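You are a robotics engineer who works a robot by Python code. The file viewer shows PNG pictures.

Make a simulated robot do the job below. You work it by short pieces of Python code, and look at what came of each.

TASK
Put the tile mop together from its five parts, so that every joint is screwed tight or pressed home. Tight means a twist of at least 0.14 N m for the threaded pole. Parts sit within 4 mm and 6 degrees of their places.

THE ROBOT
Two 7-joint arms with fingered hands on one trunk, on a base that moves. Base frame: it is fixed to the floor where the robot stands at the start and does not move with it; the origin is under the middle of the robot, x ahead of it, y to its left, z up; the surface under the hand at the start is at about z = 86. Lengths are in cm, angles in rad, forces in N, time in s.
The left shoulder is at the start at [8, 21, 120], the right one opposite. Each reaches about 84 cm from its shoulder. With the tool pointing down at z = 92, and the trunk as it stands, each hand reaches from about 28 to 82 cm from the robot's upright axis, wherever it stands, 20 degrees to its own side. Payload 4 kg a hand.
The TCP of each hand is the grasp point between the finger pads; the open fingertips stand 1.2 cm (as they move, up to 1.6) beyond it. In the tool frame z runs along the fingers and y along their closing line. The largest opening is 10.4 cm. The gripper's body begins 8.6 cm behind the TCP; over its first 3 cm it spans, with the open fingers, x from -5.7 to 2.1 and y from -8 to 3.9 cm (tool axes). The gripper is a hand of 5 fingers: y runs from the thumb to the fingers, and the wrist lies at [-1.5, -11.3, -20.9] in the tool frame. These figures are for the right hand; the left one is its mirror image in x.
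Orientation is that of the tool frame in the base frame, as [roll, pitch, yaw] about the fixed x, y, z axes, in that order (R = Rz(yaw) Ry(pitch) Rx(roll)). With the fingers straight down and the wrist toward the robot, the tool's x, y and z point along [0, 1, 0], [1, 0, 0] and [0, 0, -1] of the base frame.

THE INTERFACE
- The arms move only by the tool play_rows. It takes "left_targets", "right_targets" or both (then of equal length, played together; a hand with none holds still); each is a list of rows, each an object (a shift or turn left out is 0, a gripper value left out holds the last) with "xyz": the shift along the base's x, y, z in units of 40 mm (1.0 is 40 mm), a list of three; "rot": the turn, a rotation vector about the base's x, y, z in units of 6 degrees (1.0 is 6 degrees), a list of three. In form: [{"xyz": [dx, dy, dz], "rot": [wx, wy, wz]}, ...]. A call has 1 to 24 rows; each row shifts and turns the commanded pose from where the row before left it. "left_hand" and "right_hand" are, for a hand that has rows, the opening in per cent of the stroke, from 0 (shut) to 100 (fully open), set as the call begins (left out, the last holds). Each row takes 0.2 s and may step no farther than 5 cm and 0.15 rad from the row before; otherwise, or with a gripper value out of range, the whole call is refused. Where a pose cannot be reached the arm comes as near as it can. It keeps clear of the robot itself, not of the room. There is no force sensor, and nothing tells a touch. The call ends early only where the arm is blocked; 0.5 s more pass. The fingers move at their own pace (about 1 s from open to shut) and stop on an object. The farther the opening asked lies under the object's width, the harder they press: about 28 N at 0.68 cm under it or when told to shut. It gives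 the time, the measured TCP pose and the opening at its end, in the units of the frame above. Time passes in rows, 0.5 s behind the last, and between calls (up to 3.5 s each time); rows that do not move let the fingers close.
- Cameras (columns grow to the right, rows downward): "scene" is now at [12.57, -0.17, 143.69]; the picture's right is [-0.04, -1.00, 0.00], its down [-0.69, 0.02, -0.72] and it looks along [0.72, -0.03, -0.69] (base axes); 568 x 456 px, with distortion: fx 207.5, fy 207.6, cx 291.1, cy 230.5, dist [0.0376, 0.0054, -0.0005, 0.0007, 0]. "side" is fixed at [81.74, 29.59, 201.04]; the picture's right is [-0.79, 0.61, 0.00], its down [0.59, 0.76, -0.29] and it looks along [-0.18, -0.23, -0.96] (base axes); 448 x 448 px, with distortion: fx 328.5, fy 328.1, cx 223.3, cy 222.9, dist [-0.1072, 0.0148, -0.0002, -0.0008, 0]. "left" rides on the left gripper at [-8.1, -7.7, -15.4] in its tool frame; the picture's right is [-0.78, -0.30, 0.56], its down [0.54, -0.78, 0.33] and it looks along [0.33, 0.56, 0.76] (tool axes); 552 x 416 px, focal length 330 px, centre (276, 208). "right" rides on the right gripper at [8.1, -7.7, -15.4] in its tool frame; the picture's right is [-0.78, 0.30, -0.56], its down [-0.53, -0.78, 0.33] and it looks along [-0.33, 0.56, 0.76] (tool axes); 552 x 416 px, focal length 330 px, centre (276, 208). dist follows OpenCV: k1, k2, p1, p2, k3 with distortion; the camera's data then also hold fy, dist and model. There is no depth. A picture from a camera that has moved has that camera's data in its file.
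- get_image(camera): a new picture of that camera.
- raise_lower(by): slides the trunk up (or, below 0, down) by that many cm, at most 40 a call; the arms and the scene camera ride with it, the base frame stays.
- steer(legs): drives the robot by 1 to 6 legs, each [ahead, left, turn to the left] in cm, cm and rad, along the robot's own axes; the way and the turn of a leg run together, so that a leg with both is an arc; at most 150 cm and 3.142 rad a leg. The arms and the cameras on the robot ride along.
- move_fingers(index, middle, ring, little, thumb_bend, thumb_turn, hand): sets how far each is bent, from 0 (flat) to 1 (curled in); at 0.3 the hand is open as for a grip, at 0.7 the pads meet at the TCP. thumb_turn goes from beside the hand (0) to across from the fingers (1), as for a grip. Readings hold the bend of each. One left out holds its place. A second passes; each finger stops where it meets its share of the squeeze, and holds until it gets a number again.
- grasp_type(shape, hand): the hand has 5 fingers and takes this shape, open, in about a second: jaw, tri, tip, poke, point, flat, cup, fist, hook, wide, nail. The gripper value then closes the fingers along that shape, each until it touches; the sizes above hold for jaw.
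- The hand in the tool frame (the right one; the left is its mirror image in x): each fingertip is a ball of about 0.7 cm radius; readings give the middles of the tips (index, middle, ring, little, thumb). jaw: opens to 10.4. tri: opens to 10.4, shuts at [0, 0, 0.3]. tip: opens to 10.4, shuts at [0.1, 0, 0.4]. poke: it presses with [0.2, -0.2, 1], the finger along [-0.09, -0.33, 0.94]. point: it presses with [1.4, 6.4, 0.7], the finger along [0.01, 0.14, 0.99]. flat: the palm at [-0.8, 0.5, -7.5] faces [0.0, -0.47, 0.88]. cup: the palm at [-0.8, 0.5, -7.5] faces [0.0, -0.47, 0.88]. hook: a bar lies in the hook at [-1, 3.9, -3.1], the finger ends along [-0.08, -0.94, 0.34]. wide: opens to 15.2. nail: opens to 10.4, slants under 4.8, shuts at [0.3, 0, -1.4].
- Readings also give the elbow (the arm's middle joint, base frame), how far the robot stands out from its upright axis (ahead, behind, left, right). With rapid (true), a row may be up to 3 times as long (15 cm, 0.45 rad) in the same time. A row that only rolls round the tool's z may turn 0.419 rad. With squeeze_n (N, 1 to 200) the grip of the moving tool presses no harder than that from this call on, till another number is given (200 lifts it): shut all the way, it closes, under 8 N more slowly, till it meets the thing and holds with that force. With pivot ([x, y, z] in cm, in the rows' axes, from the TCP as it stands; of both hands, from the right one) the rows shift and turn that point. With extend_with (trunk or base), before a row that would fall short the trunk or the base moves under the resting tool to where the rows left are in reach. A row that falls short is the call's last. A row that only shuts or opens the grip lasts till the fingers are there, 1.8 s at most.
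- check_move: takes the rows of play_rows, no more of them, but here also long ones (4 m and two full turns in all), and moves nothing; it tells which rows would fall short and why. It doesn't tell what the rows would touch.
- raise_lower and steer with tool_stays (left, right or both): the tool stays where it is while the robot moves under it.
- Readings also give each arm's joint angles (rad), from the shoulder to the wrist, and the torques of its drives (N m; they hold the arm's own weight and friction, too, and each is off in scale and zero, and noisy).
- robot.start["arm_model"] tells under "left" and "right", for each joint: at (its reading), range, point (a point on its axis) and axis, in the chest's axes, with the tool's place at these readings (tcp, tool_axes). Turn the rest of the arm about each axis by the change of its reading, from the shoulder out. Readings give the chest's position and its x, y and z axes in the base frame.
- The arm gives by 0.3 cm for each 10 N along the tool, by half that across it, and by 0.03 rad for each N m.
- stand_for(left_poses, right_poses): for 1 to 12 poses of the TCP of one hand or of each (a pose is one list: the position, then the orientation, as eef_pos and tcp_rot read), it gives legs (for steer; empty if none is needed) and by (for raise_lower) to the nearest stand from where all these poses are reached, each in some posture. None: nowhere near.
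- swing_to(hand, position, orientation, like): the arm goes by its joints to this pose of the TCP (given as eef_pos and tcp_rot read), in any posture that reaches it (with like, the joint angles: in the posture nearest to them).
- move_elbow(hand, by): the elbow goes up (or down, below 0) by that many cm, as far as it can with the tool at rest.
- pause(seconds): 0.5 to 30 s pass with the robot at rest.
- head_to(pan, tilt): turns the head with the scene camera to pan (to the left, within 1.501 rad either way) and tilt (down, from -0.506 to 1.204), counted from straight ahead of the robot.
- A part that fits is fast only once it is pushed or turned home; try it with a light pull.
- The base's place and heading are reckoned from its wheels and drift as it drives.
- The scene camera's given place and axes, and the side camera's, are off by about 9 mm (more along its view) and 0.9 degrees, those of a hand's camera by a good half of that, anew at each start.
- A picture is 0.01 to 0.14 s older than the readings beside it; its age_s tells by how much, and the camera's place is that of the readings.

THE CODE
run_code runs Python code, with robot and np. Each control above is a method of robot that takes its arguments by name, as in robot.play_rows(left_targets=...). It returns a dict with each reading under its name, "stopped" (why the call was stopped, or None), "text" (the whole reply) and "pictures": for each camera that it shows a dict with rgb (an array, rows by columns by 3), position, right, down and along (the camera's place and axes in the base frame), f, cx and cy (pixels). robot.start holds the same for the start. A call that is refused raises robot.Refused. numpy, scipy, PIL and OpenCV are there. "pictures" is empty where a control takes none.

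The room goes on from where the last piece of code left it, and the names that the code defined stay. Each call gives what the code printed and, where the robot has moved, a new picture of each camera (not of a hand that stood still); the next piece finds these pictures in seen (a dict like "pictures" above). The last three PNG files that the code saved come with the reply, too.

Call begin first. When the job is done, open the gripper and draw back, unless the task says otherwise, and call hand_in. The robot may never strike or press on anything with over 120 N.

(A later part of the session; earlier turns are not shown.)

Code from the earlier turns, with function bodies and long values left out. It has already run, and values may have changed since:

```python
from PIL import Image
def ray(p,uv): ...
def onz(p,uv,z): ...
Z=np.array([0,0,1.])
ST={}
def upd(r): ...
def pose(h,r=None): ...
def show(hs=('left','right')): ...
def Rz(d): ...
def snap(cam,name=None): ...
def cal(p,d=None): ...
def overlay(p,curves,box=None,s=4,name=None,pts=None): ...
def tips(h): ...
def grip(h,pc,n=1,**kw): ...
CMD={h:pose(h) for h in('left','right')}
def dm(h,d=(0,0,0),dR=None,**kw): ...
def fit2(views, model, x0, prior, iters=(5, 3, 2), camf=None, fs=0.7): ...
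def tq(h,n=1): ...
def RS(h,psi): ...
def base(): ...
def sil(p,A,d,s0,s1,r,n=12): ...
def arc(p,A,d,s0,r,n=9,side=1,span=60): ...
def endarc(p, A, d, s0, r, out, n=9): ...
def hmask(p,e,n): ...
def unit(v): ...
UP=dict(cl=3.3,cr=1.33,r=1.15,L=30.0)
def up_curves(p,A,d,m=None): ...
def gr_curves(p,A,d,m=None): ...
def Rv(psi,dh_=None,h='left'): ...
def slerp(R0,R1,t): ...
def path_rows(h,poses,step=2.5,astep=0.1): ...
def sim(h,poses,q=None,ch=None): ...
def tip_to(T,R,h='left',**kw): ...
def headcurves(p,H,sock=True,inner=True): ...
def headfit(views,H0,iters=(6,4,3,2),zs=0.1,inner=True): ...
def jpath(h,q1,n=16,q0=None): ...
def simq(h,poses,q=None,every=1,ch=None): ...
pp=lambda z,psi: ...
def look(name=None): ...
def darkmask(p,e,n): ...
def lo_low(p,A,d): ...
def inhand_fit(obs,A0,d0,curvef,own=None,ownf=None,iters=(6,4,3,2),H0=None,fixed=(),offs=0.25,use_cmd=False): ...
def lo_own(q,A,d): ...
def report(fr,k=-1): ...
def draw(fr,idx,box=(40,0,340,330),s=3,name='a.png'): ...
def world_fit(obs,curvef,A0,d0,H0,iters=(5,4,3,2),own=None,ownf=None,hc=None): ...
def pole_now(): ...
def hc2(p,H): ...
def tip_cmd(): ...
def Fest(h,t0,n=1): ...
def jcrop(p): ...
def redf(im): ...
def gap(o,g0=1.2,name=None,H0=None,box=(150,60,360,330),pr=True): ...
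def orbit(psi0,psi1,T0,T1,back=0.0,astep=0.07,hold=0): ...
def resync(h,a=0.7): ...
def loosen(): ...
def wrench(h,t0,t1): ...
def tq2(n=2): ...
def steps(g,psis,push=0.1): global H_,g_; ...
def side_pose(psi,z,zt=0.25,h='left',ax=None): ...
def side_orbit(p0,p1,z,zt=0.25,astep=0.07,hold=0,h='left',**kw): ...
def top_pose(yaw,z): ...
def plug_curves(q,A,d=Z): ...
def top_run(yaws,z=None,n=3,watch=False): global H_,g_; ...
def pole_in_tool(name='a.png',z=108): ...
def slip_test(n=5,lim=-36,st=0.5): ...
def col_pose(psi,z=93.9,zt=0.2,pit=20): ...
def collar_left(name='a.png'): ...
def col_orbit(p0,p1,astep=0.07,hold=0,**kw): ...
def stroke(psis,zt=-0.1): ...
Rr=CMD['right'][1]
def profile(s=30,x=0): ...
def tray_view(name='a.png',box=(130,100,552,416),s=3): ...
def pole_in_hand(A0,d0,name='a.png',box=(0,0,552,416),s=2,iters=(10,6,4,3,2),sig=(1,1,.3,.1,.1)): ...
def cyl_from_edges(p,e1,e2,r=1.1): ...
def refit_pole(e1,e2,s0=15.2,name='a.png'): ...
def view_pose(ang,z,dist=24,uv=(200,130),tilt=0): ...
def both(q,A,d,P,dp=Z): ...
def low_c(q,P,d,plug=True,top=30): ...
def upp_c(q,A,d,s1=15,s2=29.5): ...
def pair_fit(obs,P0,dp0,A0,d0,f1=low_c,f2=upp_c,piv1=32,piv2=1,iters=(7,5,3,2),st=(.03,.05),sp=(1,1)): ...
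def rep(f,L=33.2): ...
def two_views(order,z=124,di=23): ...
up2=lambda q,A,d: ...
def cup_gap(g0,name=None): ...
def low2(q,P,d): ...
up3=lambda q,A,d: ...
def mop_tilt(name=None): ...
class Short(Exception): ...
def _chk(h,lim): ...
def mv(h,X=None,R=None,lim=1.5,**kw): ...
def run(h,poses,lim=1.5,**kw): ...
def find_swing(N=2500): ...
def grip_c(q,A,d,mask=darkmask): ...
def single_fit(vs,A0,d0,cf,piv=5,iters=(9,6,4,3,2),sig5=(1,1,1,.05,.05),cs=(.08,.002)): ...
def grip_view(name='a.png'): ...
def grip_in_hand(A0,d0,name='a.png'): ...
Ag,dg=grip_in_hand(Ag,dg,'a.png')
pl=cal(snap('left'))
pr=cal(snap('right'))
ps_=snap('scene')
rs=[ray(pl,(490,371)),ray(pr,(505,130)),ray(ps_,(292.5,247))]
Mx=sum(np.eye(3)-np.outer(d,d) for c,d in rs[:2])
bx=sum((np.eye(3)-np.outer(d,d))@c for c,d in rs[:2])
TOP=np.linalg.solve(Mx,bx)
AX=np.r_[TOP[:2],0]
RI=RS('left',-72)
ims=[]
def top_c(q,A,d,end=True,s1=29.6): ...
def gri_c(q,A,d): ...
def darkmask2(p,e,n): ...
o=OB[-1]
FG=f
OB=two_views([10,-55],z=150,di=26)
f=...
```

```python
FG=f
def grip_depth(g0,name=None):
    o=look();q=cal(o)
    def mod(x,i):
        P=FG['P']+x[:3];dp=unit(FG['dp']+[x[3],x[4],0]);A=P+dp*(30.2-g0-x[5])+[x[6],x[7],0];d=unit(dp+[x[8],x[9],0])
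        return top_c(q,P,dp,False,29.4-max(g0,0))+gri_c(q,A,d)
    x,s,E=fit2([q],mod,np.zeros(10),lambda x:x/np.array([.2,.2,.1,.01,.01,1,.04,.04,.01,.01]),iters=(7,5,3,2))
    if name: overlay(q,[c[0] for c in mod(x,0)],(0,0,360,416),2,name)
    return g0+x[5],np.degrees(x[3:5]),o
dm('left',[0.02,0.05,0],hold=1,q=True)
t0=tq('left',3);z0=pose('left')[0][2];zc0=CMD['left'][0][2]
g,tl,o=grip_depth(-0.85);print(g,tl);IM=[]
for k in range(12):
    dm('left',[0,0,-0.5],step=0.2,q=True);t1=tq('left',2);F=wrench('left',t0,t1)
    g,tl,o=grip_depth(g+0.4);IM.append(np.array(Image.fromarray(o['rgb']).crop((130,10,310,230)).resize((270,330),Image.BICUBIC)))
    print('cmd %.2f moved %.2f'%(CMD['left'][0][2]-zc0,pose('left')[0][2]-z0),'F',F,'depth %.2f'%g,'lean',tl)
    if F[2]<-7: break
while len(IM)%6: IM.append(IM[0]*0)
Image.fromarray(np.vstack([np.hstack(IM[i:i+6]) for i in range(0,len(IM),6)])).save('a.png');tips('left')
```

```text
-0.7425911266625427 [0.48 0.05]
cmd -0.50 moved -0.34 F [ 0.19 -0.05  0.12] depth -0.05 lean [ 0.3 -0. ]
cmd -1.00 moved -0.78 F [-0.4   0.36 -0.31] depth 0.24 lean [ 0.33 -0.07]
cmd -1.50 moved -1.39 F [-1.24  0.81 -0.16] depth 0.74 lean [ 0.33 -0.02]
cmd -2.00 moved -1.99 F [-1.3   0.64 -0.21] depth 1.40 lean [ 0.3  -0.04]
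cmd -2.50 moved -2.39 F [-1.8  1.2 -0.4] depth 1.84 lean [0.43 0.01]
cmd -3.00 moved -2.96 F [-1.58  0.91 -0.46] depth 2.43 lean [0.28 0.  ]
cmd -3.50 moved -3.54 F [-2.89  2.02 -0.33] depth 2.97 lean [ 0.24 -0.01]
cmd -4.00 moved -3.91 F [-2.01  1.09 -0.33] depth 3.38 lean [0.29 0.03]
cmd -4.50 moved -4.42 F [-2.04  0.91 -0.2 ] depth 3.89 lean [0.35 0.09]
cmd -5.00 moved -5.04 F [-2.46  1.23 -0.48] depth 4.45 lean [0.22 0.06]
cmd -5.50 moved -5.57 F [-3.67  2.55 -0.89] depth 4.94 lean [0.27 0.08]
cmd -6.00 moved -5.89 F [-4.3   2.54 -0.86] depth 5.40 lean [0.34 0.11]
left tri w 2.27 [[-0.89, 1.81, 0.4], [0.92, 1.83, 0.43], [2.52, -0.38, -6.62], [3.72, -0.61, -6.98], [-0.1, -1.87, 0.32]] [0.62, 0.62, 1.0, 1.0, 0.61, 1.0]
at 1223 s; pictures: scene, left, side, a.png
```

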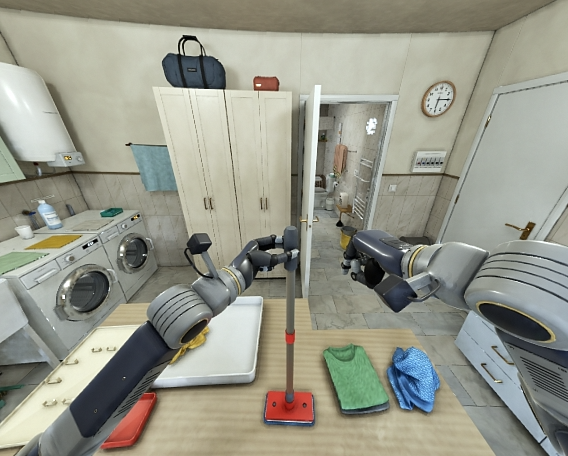

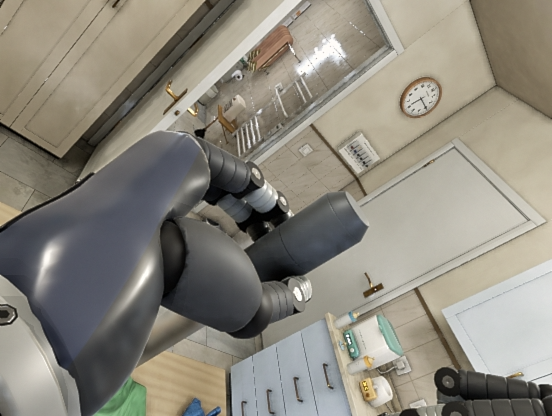

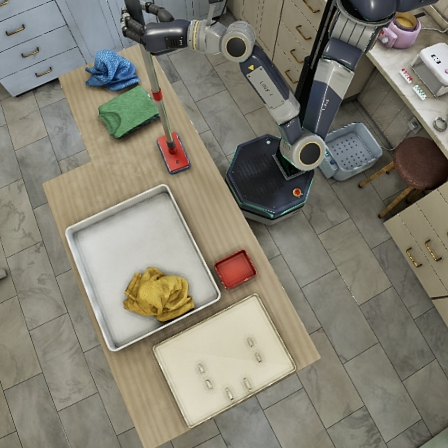

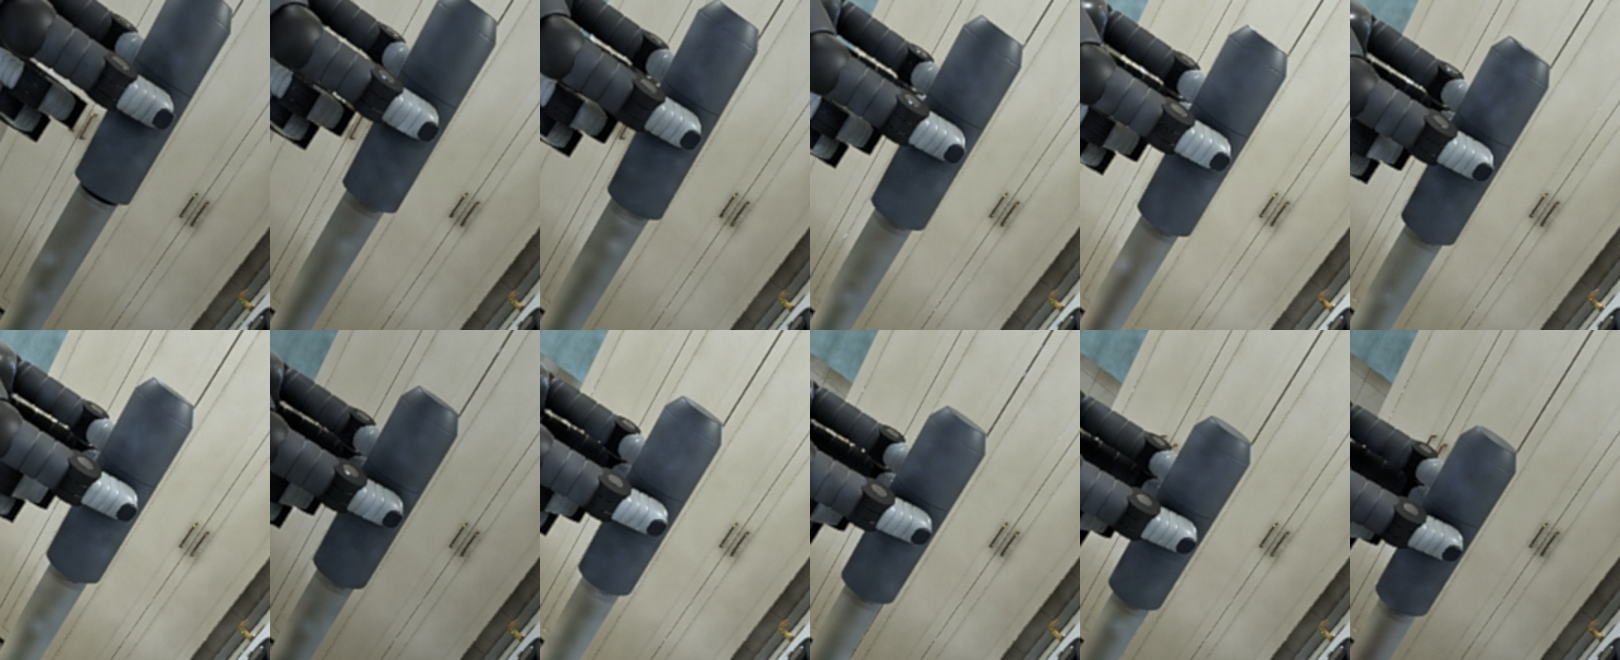

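```python
t0=tq('left',3);IM=[]
for k in range(8):
    dm('left',[0,0,-0.3],step=0.15,q=True);t1=tq('left',2);F=wrench('left',t0,t1)
    g,tl,o=grip_depth(g+0.1);IM.append(np.array(Image.fromarray(o['rgb']).crop((120,50,280,250)).resize((400,500),Image.BICUBIC)))
    print('cmd %.2f moved %.2f'%(CMD['left'][0][2]-zc0,pose('left')[0][2]-z0),'F',F,'depth %.2f'%g,'lean',tl,ST['r']['left_grip_width'])
    if F[2]<-11: break
while len(IM)%4: IM.append(IM[0]*0)
Image.fromarray(np.vstack([np.hstack(IM[i:i+4]) for i in range(0,len(IM),4)])).save('a.png');tips('left')
```

```text
left cmd [ 63.43 -17.52 149.4 ] err [-0.11 -0.45 -0.21] [0.22 0.17 0.08]
cmd -6.30 moved -6.36 F [ 0.15 -0.29  0.26] depth 5.72 lean [0.3  0.07] 2.27
cmd -6.60 moved -6.60 F [ 0.21 -0.35 -1.33] depth 6.04 lean [0.25 0.09] 2.27
cmd -6.90 moved -6.78 F [-0.51 -0.45 -5.63] depth 6.06 lean [0.23 0.02] 2.27
cmd -7.20 moved -6.84 F [-0.62  0.33 -9.87] depth 6.03 lean [0.24 0.02] 2.27
left cmd [ 63.43 -17.52 148.2 ] err [-0.3  -0.3   0.55] [-0.19 -0.59  0.04]
cmd -7.50 moved -6.85 F [ -0.86   0.47 -13.48] depth 6.04 lean [0.24 0.12] 2.28
left tri w 2.28 [[-1.0, 1.83, 0.43], [0.85, 1.9, 0.36], [2.52, -0.38, -6.62], [3.72, -0.61, -6.98], [-0.25, -1.86, 0.26]] [0.61, 0.61, 1.0, 1.0, 0.61, 1.0]
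at 1231 s; pictures: scene, left, side, a.png
```

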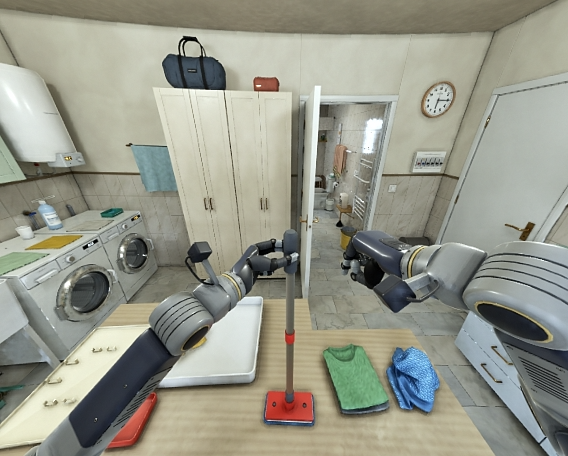

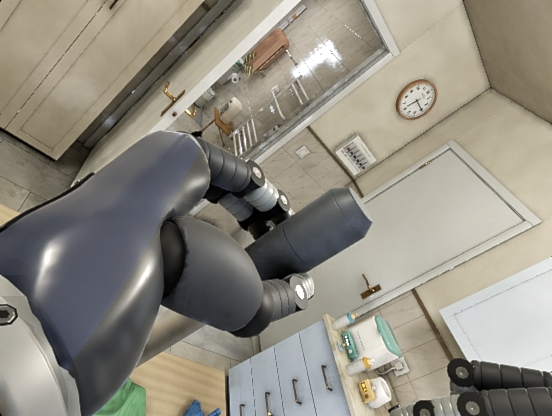

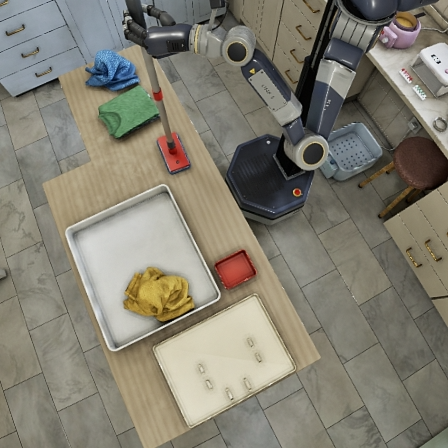

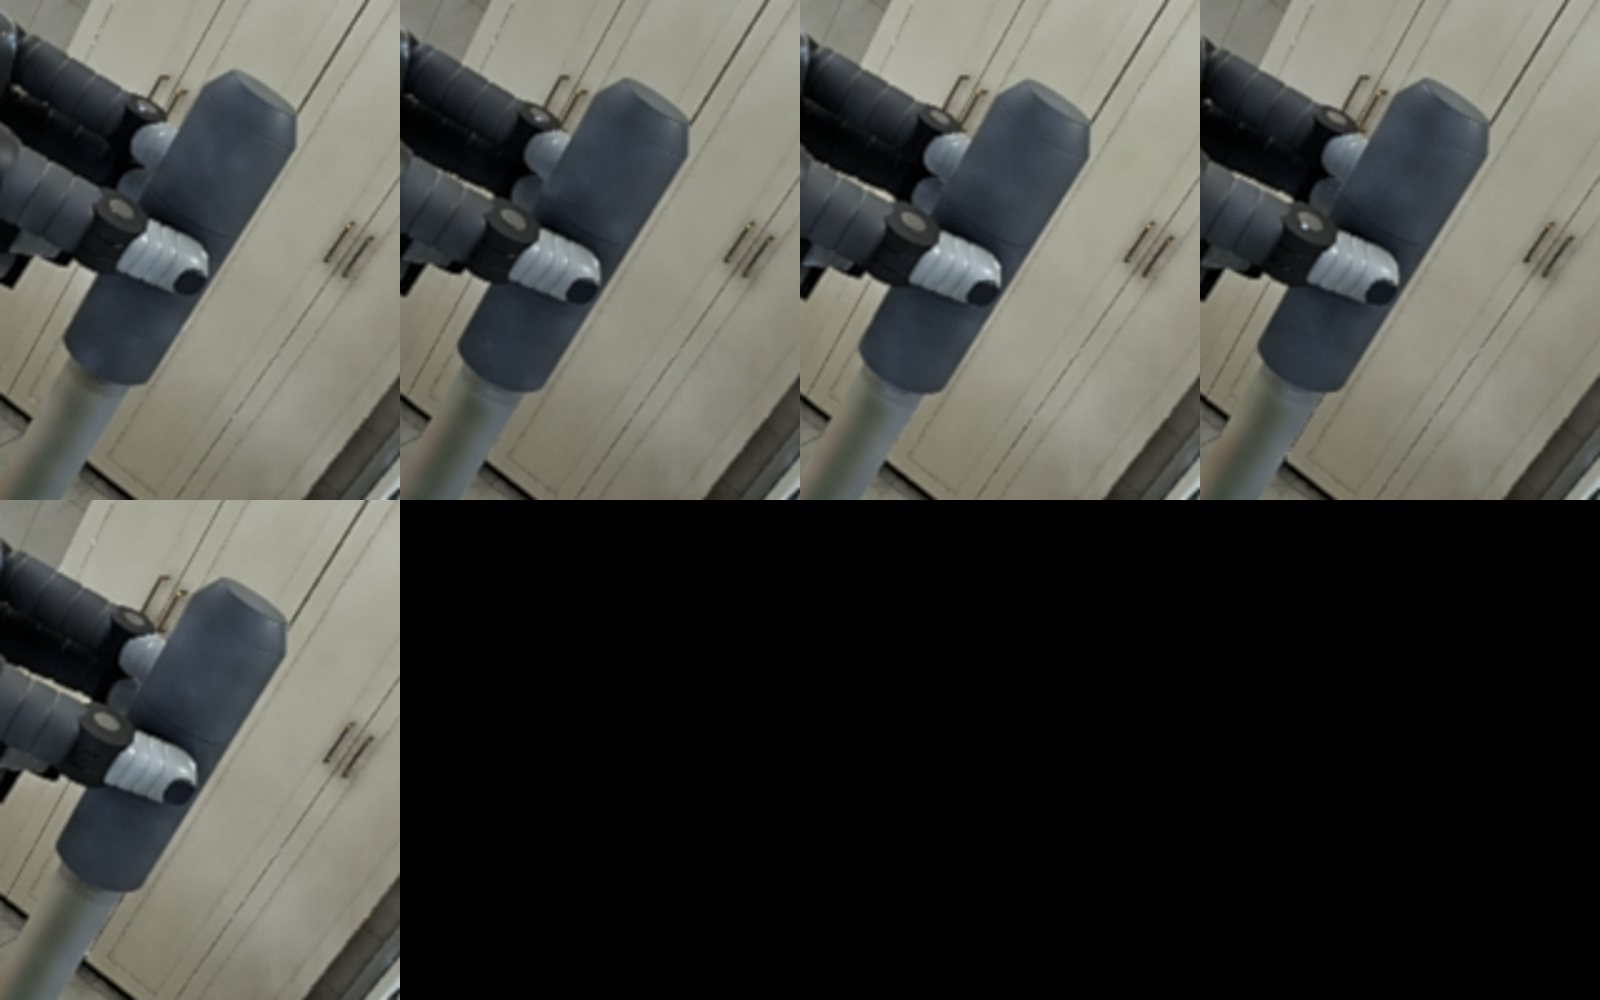

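```python
sA=snap('scene');oA=o
dm('left',[0,0,0.9],step=0.2,hold=1,q=True)
g,tl,oB=grip_depth(6.0);print('depth',g,tl,pose('left')[0]);tB=tq('left',2)
dm('left',[0,0,1.0],step=0.2,hold=2,q=True)
oC=look();sC=snap('scene');print(pose('left')[0],wrench('left',tB,tq('left',2)))
Image.fromarray(np.hstack([np.array(Image.fromarray(o['rgb']).crop((20,50,280,416)).resize((520,732),Image.BICUBIC)) for o in(oA,oB,oC)])).save('a.png')
Image.fromarray(np.hstack([np.array(Image.fromarray(o['rgb']).crop((250,215,330,435)).resize((320,880),Image.BICUBIC)) for o in(sA,sC)])).save('b.png')
```

```text
depth 6.032640498572171 [ 0.35 -0.  ] [ 63.52 -17.77 149.04]
[ 63.46 -17.82 149.91] [ 0.04 -0.    2.44]
at 1235 s; pictures: scene, left, side, a.png, b.png
```

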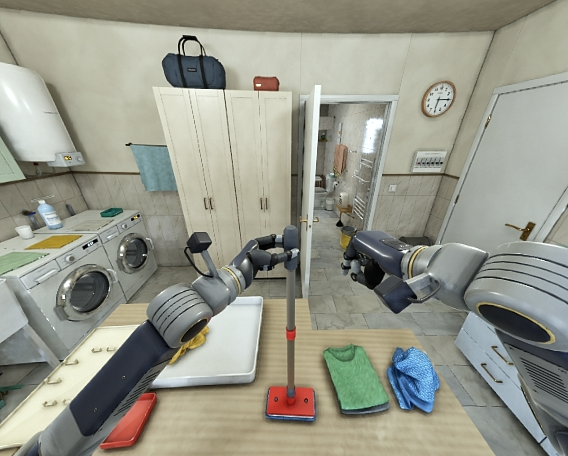

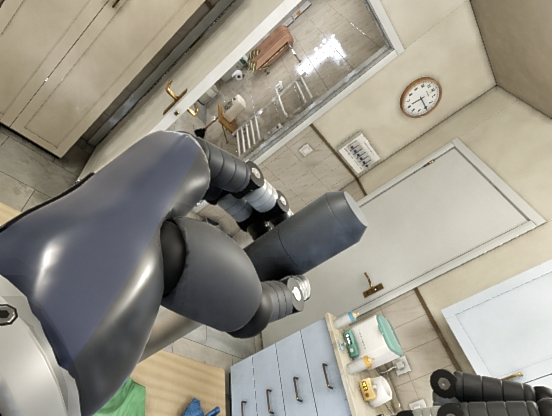

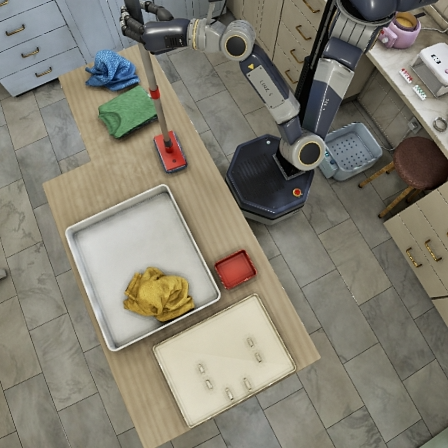

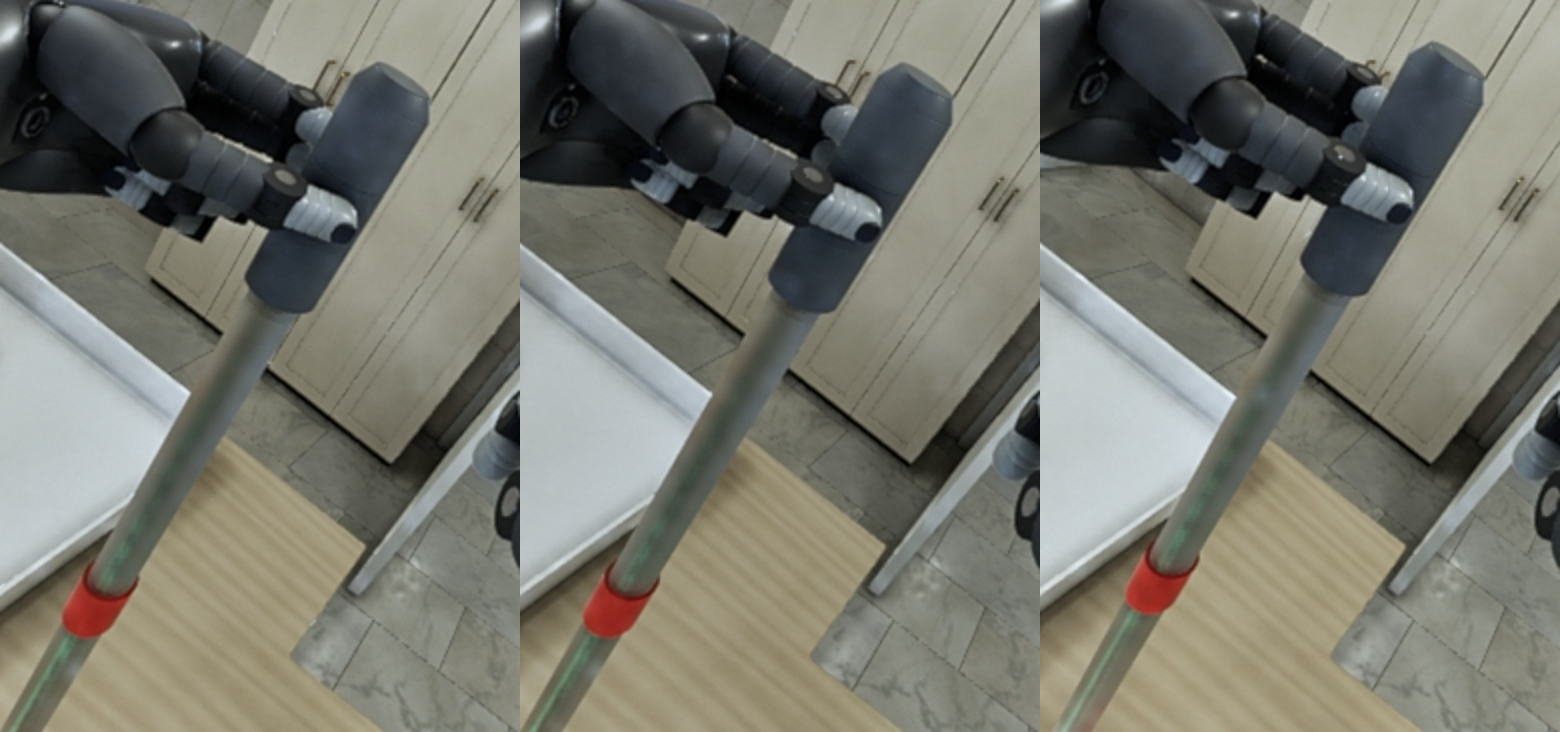

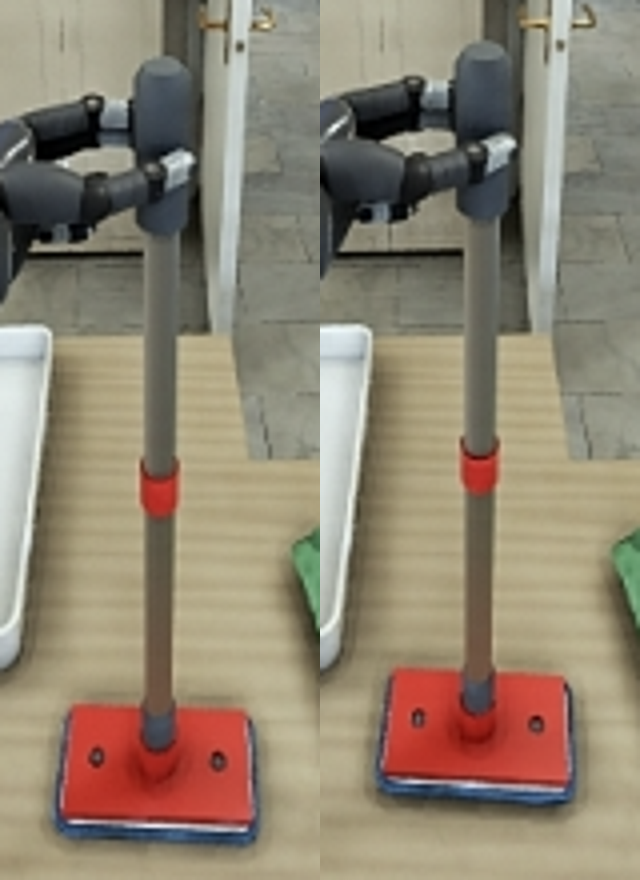

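```python
def full_c(q,A,d):
    # A = cup mouth
    cs=sil(q,A,d,4,23.3,1.1,26)+sil(q,A,d,.1,3.3,UP['cr'],4)+[endarc(q,A,d,0,UP['cr'],-1),arc(q,A,d,3.4,UP['cr'])]+sil(q,A,d,-22,-2,1.1,20)
    cs+=sil(q,A,d,24.3,26.8,1.55,5)+[endarc(q,A,d,24.0,1.55,-1)]+sil(q,A,d,30.7,32.8,1.55,5)
    return [(c,hmask,None,8) for c in cs]
OB=two_views([-55,10],z=141,di=31)
Gp=pose('left')[0]
d0=unit(np.array([-0.04,0.0,1]));A0=np.array([Gp[0],Gp[1]+0.1,149.9])-29*d0
f=single_fit([cal(o) for o in OB],A0,d0,full_c,piv=29,iters=(10,7,4,3,2),sig5=(.4,.4,.5,.04,.04))
print(f['A'],np.degrees(f['d'][:2]),'foot',f['A']-34.3*f['d'],'grasp',f['A']+29*f['d'])
draw(f,[0,1],(0,0,360,416),2,'a.png')
```

```text
[ 63.43 -17.94 120.84] [0.14 0.47] foot [ 63.34 -18.22  86.54] grasp [ 63.5  -17.7  149.84]
at 1243 s; pictures: scene, right, side, a.png
```

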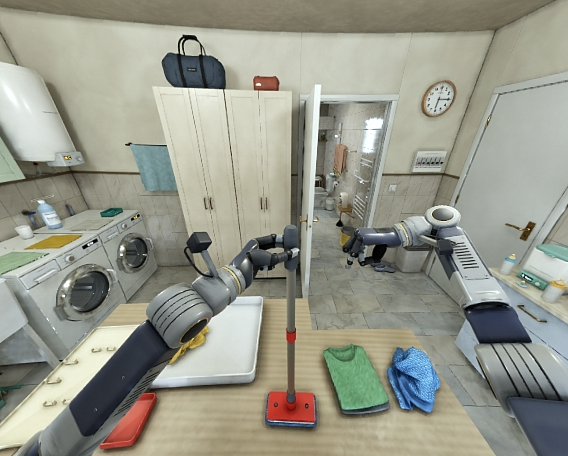

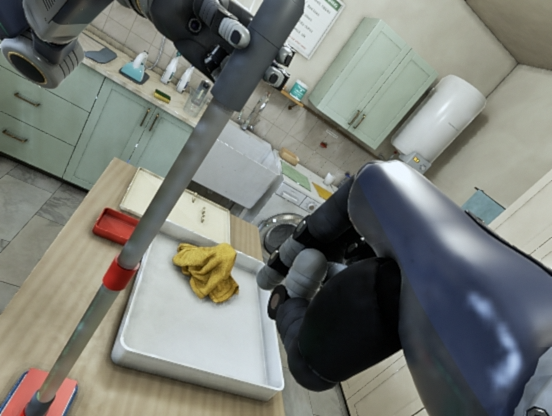

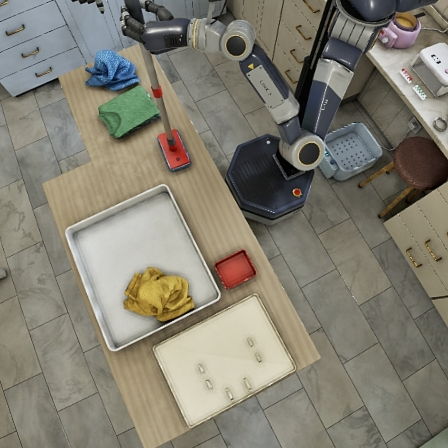

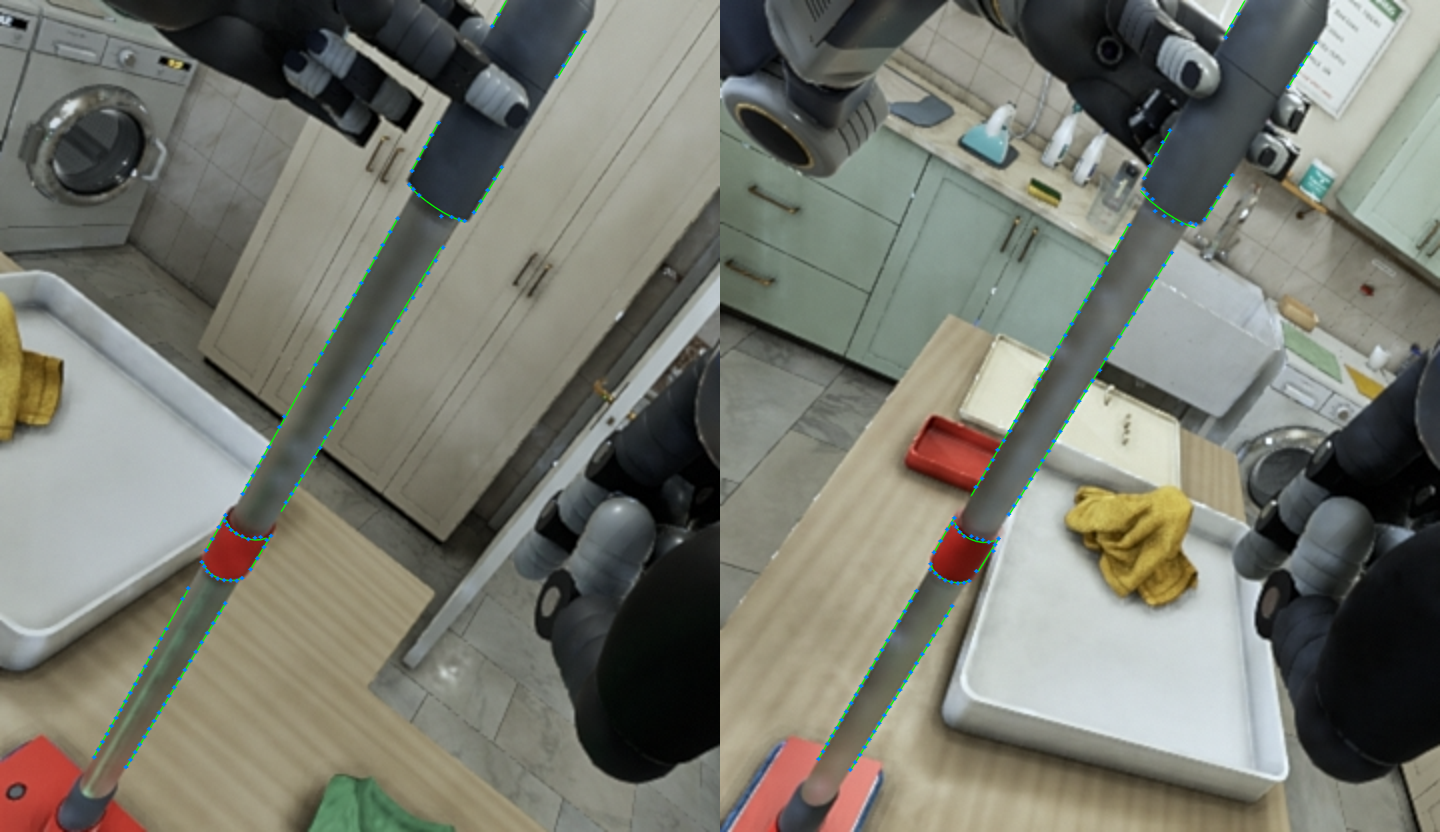

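```python
FA=f
def lean(name=None,A0=None,d0=None):
    o=look()
    f=single_fit([cal(o)],FA['A'] if A0 is None else A0,FA['d'] if d0 is None else d0,full_c,piv=10,iters=(9,6,3,2),sig5=(.3,.3,.5,.02,.02),cs=(.03,.0005))
    if name: draw(f,[0],(0,0,360,416),2,name)
    return f['A'],np.degrees(f['d'][:2])
for k in range(3):
    upd(robot.pause(seconds=1.3));print(*lean())
t0=tq('left',2);zc0=CMD['left'][0][2];z0=pose('left')[0][2]
dm('left',[0,0,-0.9],step=0.12,q=True)
print(*lean(A0=FA['A']-[0,0,.8]),wrench('left',t0,tq('left',2)))
```

```text
[ 63.22 -18.04 120.81] [0.43 1.38]
[ 63.5  -17.95 120.79] [-0.16  1.18]
[ 63.01 -18.12 120.83] [0.86 1.62]
[ 63.53 -17.87 119.96] [-0.21  1.28] [-0.94  0.68 -1.35]
at 1253 s; pictures: scene, left, side
```

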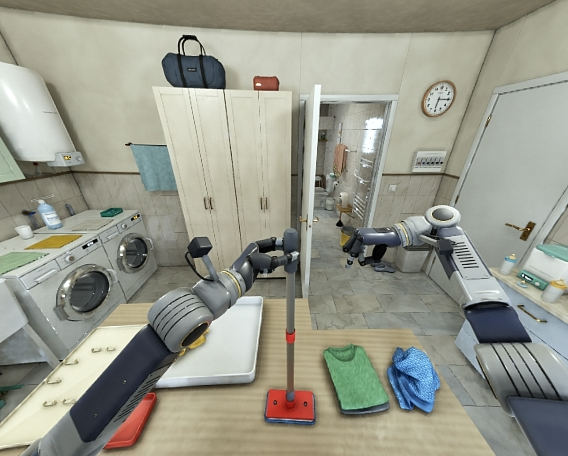

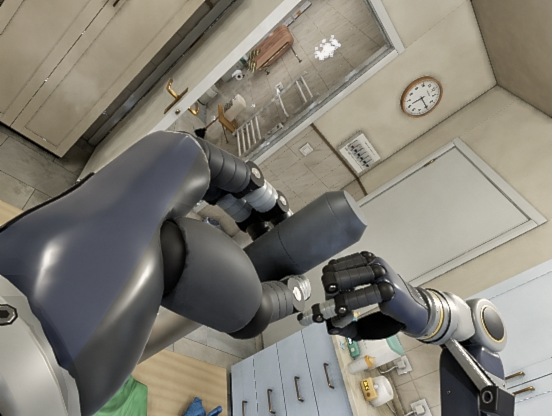

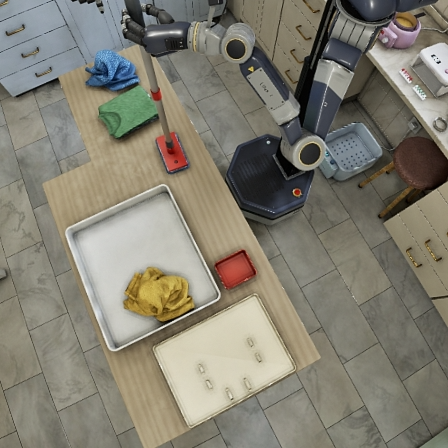

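```python
dm('left',[0,0,-0.2],step=0.1,hold=1,q=True)
def lean2(order,A0,d0=Z,name='a.png'):
    OB=two_views(order,z=141,di=31)
    f=single_fit([cal(o) for o in OB],A0,d0,full_c,piv=10,iters=(9,6,4,3,2),sig5=(.4,.4,.5,.03,.03))
    print('cup',f['A'],'lean',np.degrees(f['d'][:2]),'foot',f['A']-34.3*f['d'],'grasp',f['A']+29*f['d'])
    draw(f,list(range(len(OB))),(0,0,300,416),2,name);return f
f=lean2([10,-22,-55],FA['A']-[0,0,.85])
```

```text
left cmd [ 63.43 -17.52 149.  ] err [-0.29 -0.42 -0.03] [ 0.04 -0.01 -0.02]
cup [ 63.41 -17.95 120.04] lean [-0.23  0.39] foot [ 63.54 -18.18  85.74] grasp [ 63.29 -17.75 149.04]
at 1259 s; pictures: scene, right, side, a.png
```

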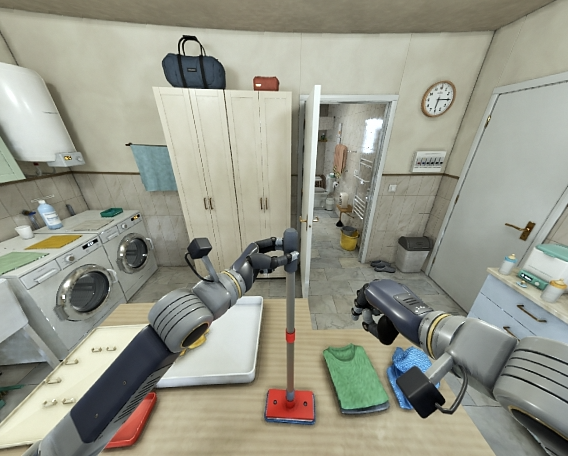

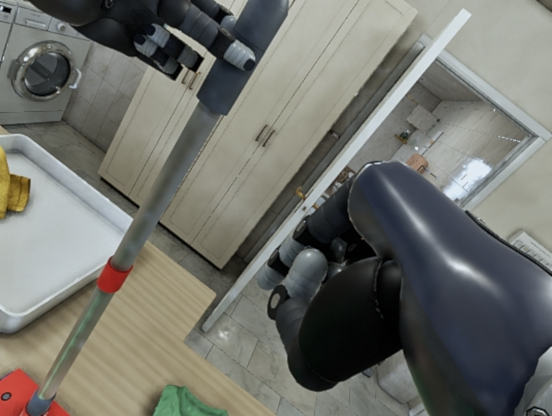

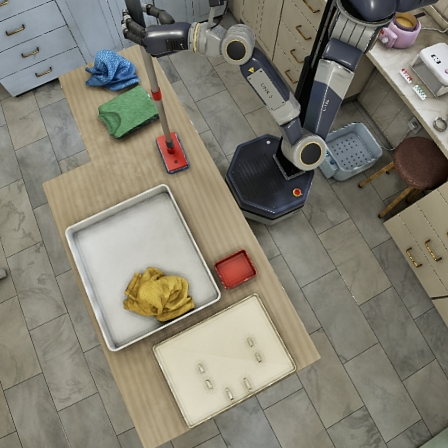

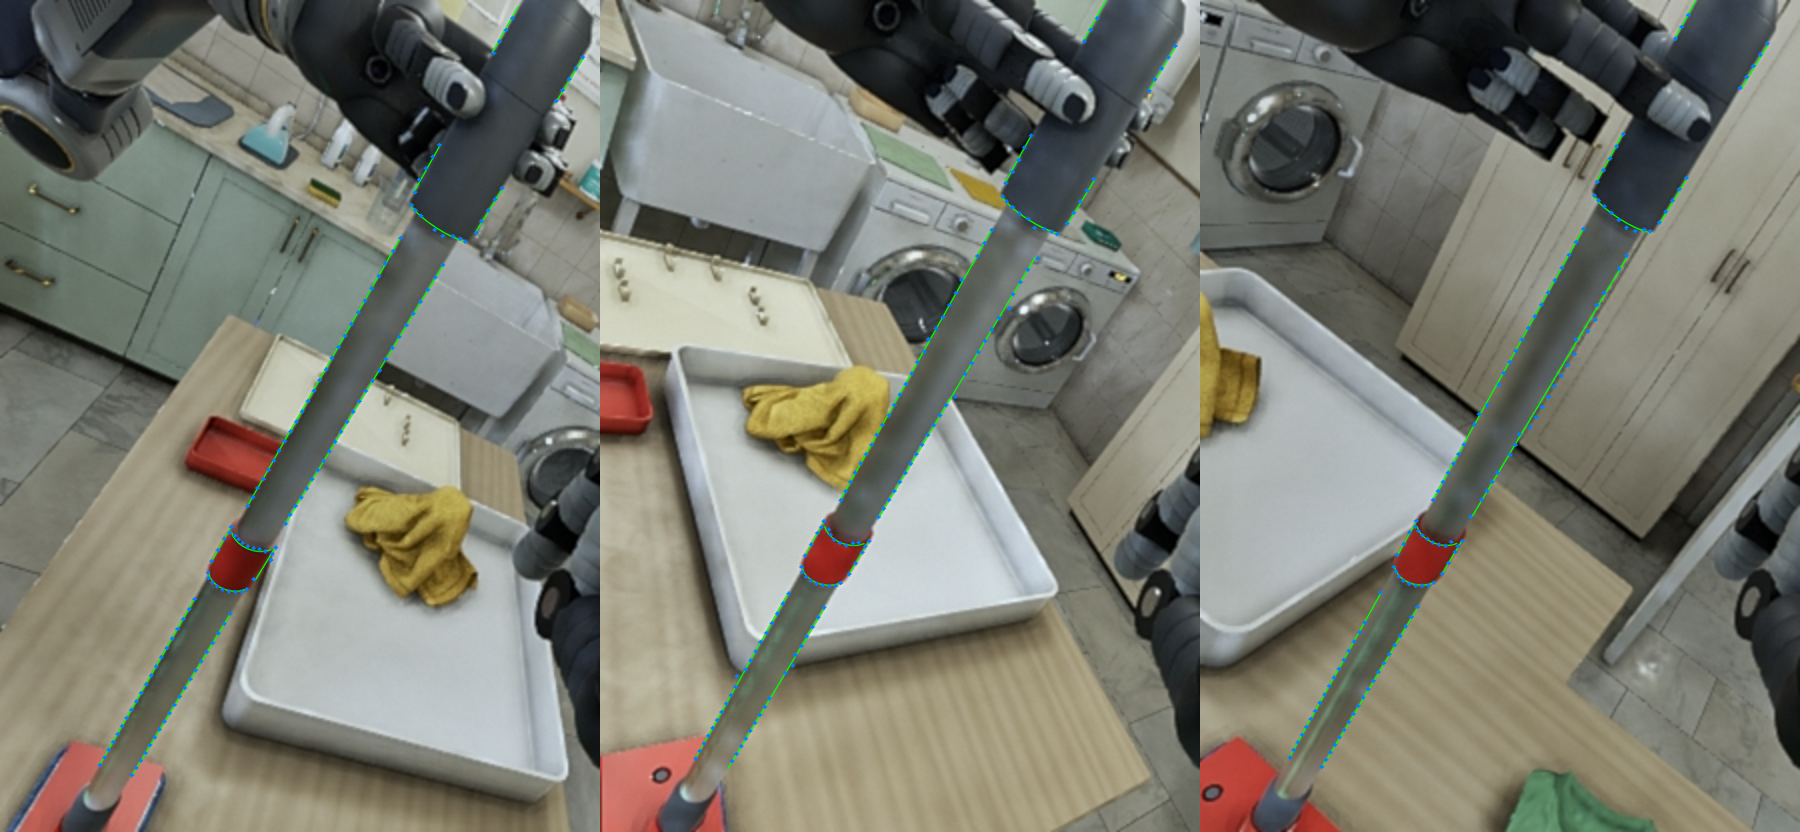

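```python
FA=f
dm('left',[0.5,-0.25,0],step=0.15,hold=1,q=True)
grip('left',0,3,squeeze_n=24)
FG=dict(P=FA['A']+[0.25,-0.12,-0.2],dp=unit(np.array([0.004,0.002,1])))
g,tl,o=grip_depth(6.0);print('depth',g,tl)
t0=tq('left',3);zc0=CMD['left'][0][2];z0=pose('left')[0][2]
for k in range(7):
    dm('left',[0,0,-0.3],step=0.15,q=True,lim=2.2);t1=tq('left',2);F=wrench('left',t0,t1)
    g,tl,o=grip_depth(g)
    print('cmd %.2f moved %.2f'%(CMD['left'][0][2]-zc0,pose('left')[0][2]-z0),'F',F,'depth %.2f'%g,'lean',tl,ST['r']['left_grip_width'])
    if F[2]<-23 or ST['r']['left_grip_width']<1.9: break
tips('left')
```

```text
left cmd [ 63.93 -17.77 149.  ] err [-0.26 -0.53 -0.18] [ 0.03 -0.22 -0.14]
left tri w 2.12 [[-0.78, 1.89, 0.39], [0.85, 1.73, 0.45], [2.52, -0.38, -6.62], [3.72, -0.61, -6.98], [-0.12, -1.81, 0.28]] [0.62, 0.62, 1.0, 1.0, 0.61, 1.0]
depth 6.0873489434675285 [0.63 0.22]
left cmd [ 63.93 -17.77 148.7 ] err [-0.28 -0.51  0.1 ] [-0.18 -0.41 -0.02]
cmd -0.30 moved -0.03 F [ 0.32 -0.23 -1.7 ] depth 6.08 lean [0.58 0.23] 2.11
left cmd [ 63.93 -17.77 148.4 ] err [-0.27 -0.31  0.44] [-0.07 -0.61 -0.14]
cmd -0.60 moved 0.00 F [-0.49  0.66 -5.25] depth 6.09 lean [0.63 0.25] 2.07
left cmd [ 63.93 -17.77 148.1 ] err [-0.27 -0.27  0.49] [-0.3  -1.03 -0.08]
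cmd -0.90 moved -0.26 F [ -0.78   0.81 -10.88] depth 6.08 lean [0.57 0.25] 2.05
left cmd [ 63.93 -17.77 147.8 ] err [-0.53 -0.32  0.82] [-0.42 -1.18  0.09]
cmd -1.20 moved -0.24 F [ -1.23   0.93 -15.12] depth 6.06 lean [0.33 0.17] 2.05
left cmd [ 63.93 -17.77 147.5 ] err [-0.43 -0.43  0.82] [-0.32 -1.5  -0.14]
cmd -1.50 moved -0.53 F [ -0.59   0.52 -16.52] depth 6.07 lean [0.43 0.22] 2.05
left cmd [ 63.93 -17.77 147.2 ] err [-0.35 -0.3   1.19] [-0.51 -1.63 -0.02]
cmd -1.80 moved -0.47 F [ -0.97   0.69 -18.43] depth 6.07 lean [0.43 0.21] 2.05
left cmd [ 63.93 -17.77 146.9 ] err [-0.35 -0.28  1.24] [-0.6  -1.66 -0.14]
cmd -2.10 moved -0.77 F [ -2.31   1.91 -20.35] depth 6.07 lean [0.28 0.13] 2.05
left tri w 2.05 [[-0.87, 1.85, 0.37], [0.71, 1.84, 0.43], [2.52, -0.38, -6.62], [3.72, -0.61, -6.98], [-0.76, -1.68, 0.24]] [0.61, 0.61, 1.0, 1.0, 0.61, 0.98]
at 1271 s; pictures: scene, left, side
```

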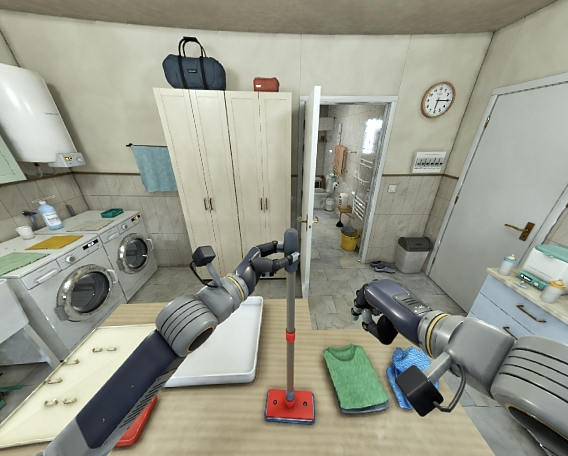

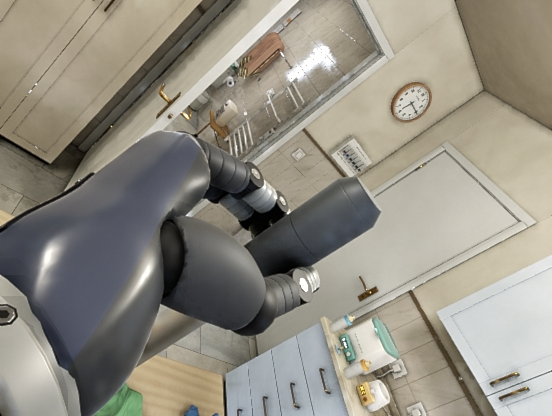

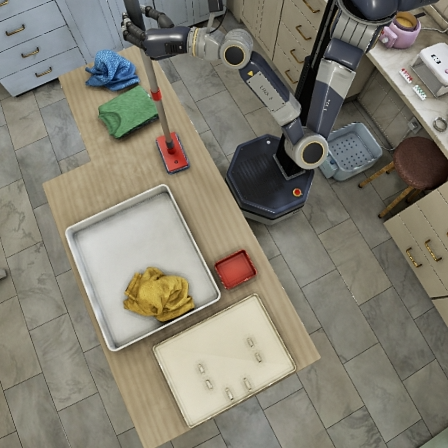

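```python
for k in range(7):
    dm('left',[0,0,0.3],step=0.15,q=True,lim=2.2);t1=tq('left',2);F=wrench('left',t0,t1)
    print('cmd %.2f moved %.2f'%(CMD['left'][0][2]-zc0,pose('left')[0][2]-z0),'F',F)
    if F[2]>-1.5: break
grip('left',0,4,squeeze_n=6)
g,tl,o=grip_depth(6.0);print('depth',g,tl)
f=lean2([-55,-22,10],FA['A']+[.2,-.1,0])
```

```text
left cmd [ 63.93 -17.77 147.2 ] err [-0.39 -0.46  0.84] [-0.33 -1.38 -0.02]
cmd -1.80 moved -0.79 F [ -1.87   1.48 -14.62]
left cmd [ 63.93 -17.77 147.5 ] err [-0.28 -0.5   0.68] [-0.2  -1.17 -0.02]
cmd -1.50 moved -0.65 F [ -1.41   1.12 -10.79]
left cmd [ 63.93 -17.77 147.8 ] err [-0.15 -0.38  0.38] [-0.11 -0.78  0.04]
cmd -1.20 moved -0.65 F [-0.47  0.85 -6.07]
left cmd [ 63.93 -17.77 148.1 ] err [-0.09 -0.44  0.25] [ 0.01 -0.5  -0.08]
cmd -0.90 moved -0.49 F [-1.16  0.97 -0.91]
left tri w 2.27 [[-0.83, 1.78, 0.41], [0.83, 1.87, 0.41], [2.52, -0.38, -6.62], [3.72, -0.61, -6.98], [-0.6, -1.88, 0.31]] [0.61, 0.61, 1.0, 1.0, 0.61, 0.98]
depth 6.107553511405934 [0.71 0.19]
cup [ 63.7  -17.95 120.02] lean [0.29 0.19] foot [ 63.53 -18.06  85.72] grasp [ 63.84 -17.85 149.02]
at 1282 s; pictures: scene, right, left, side, a.png
```

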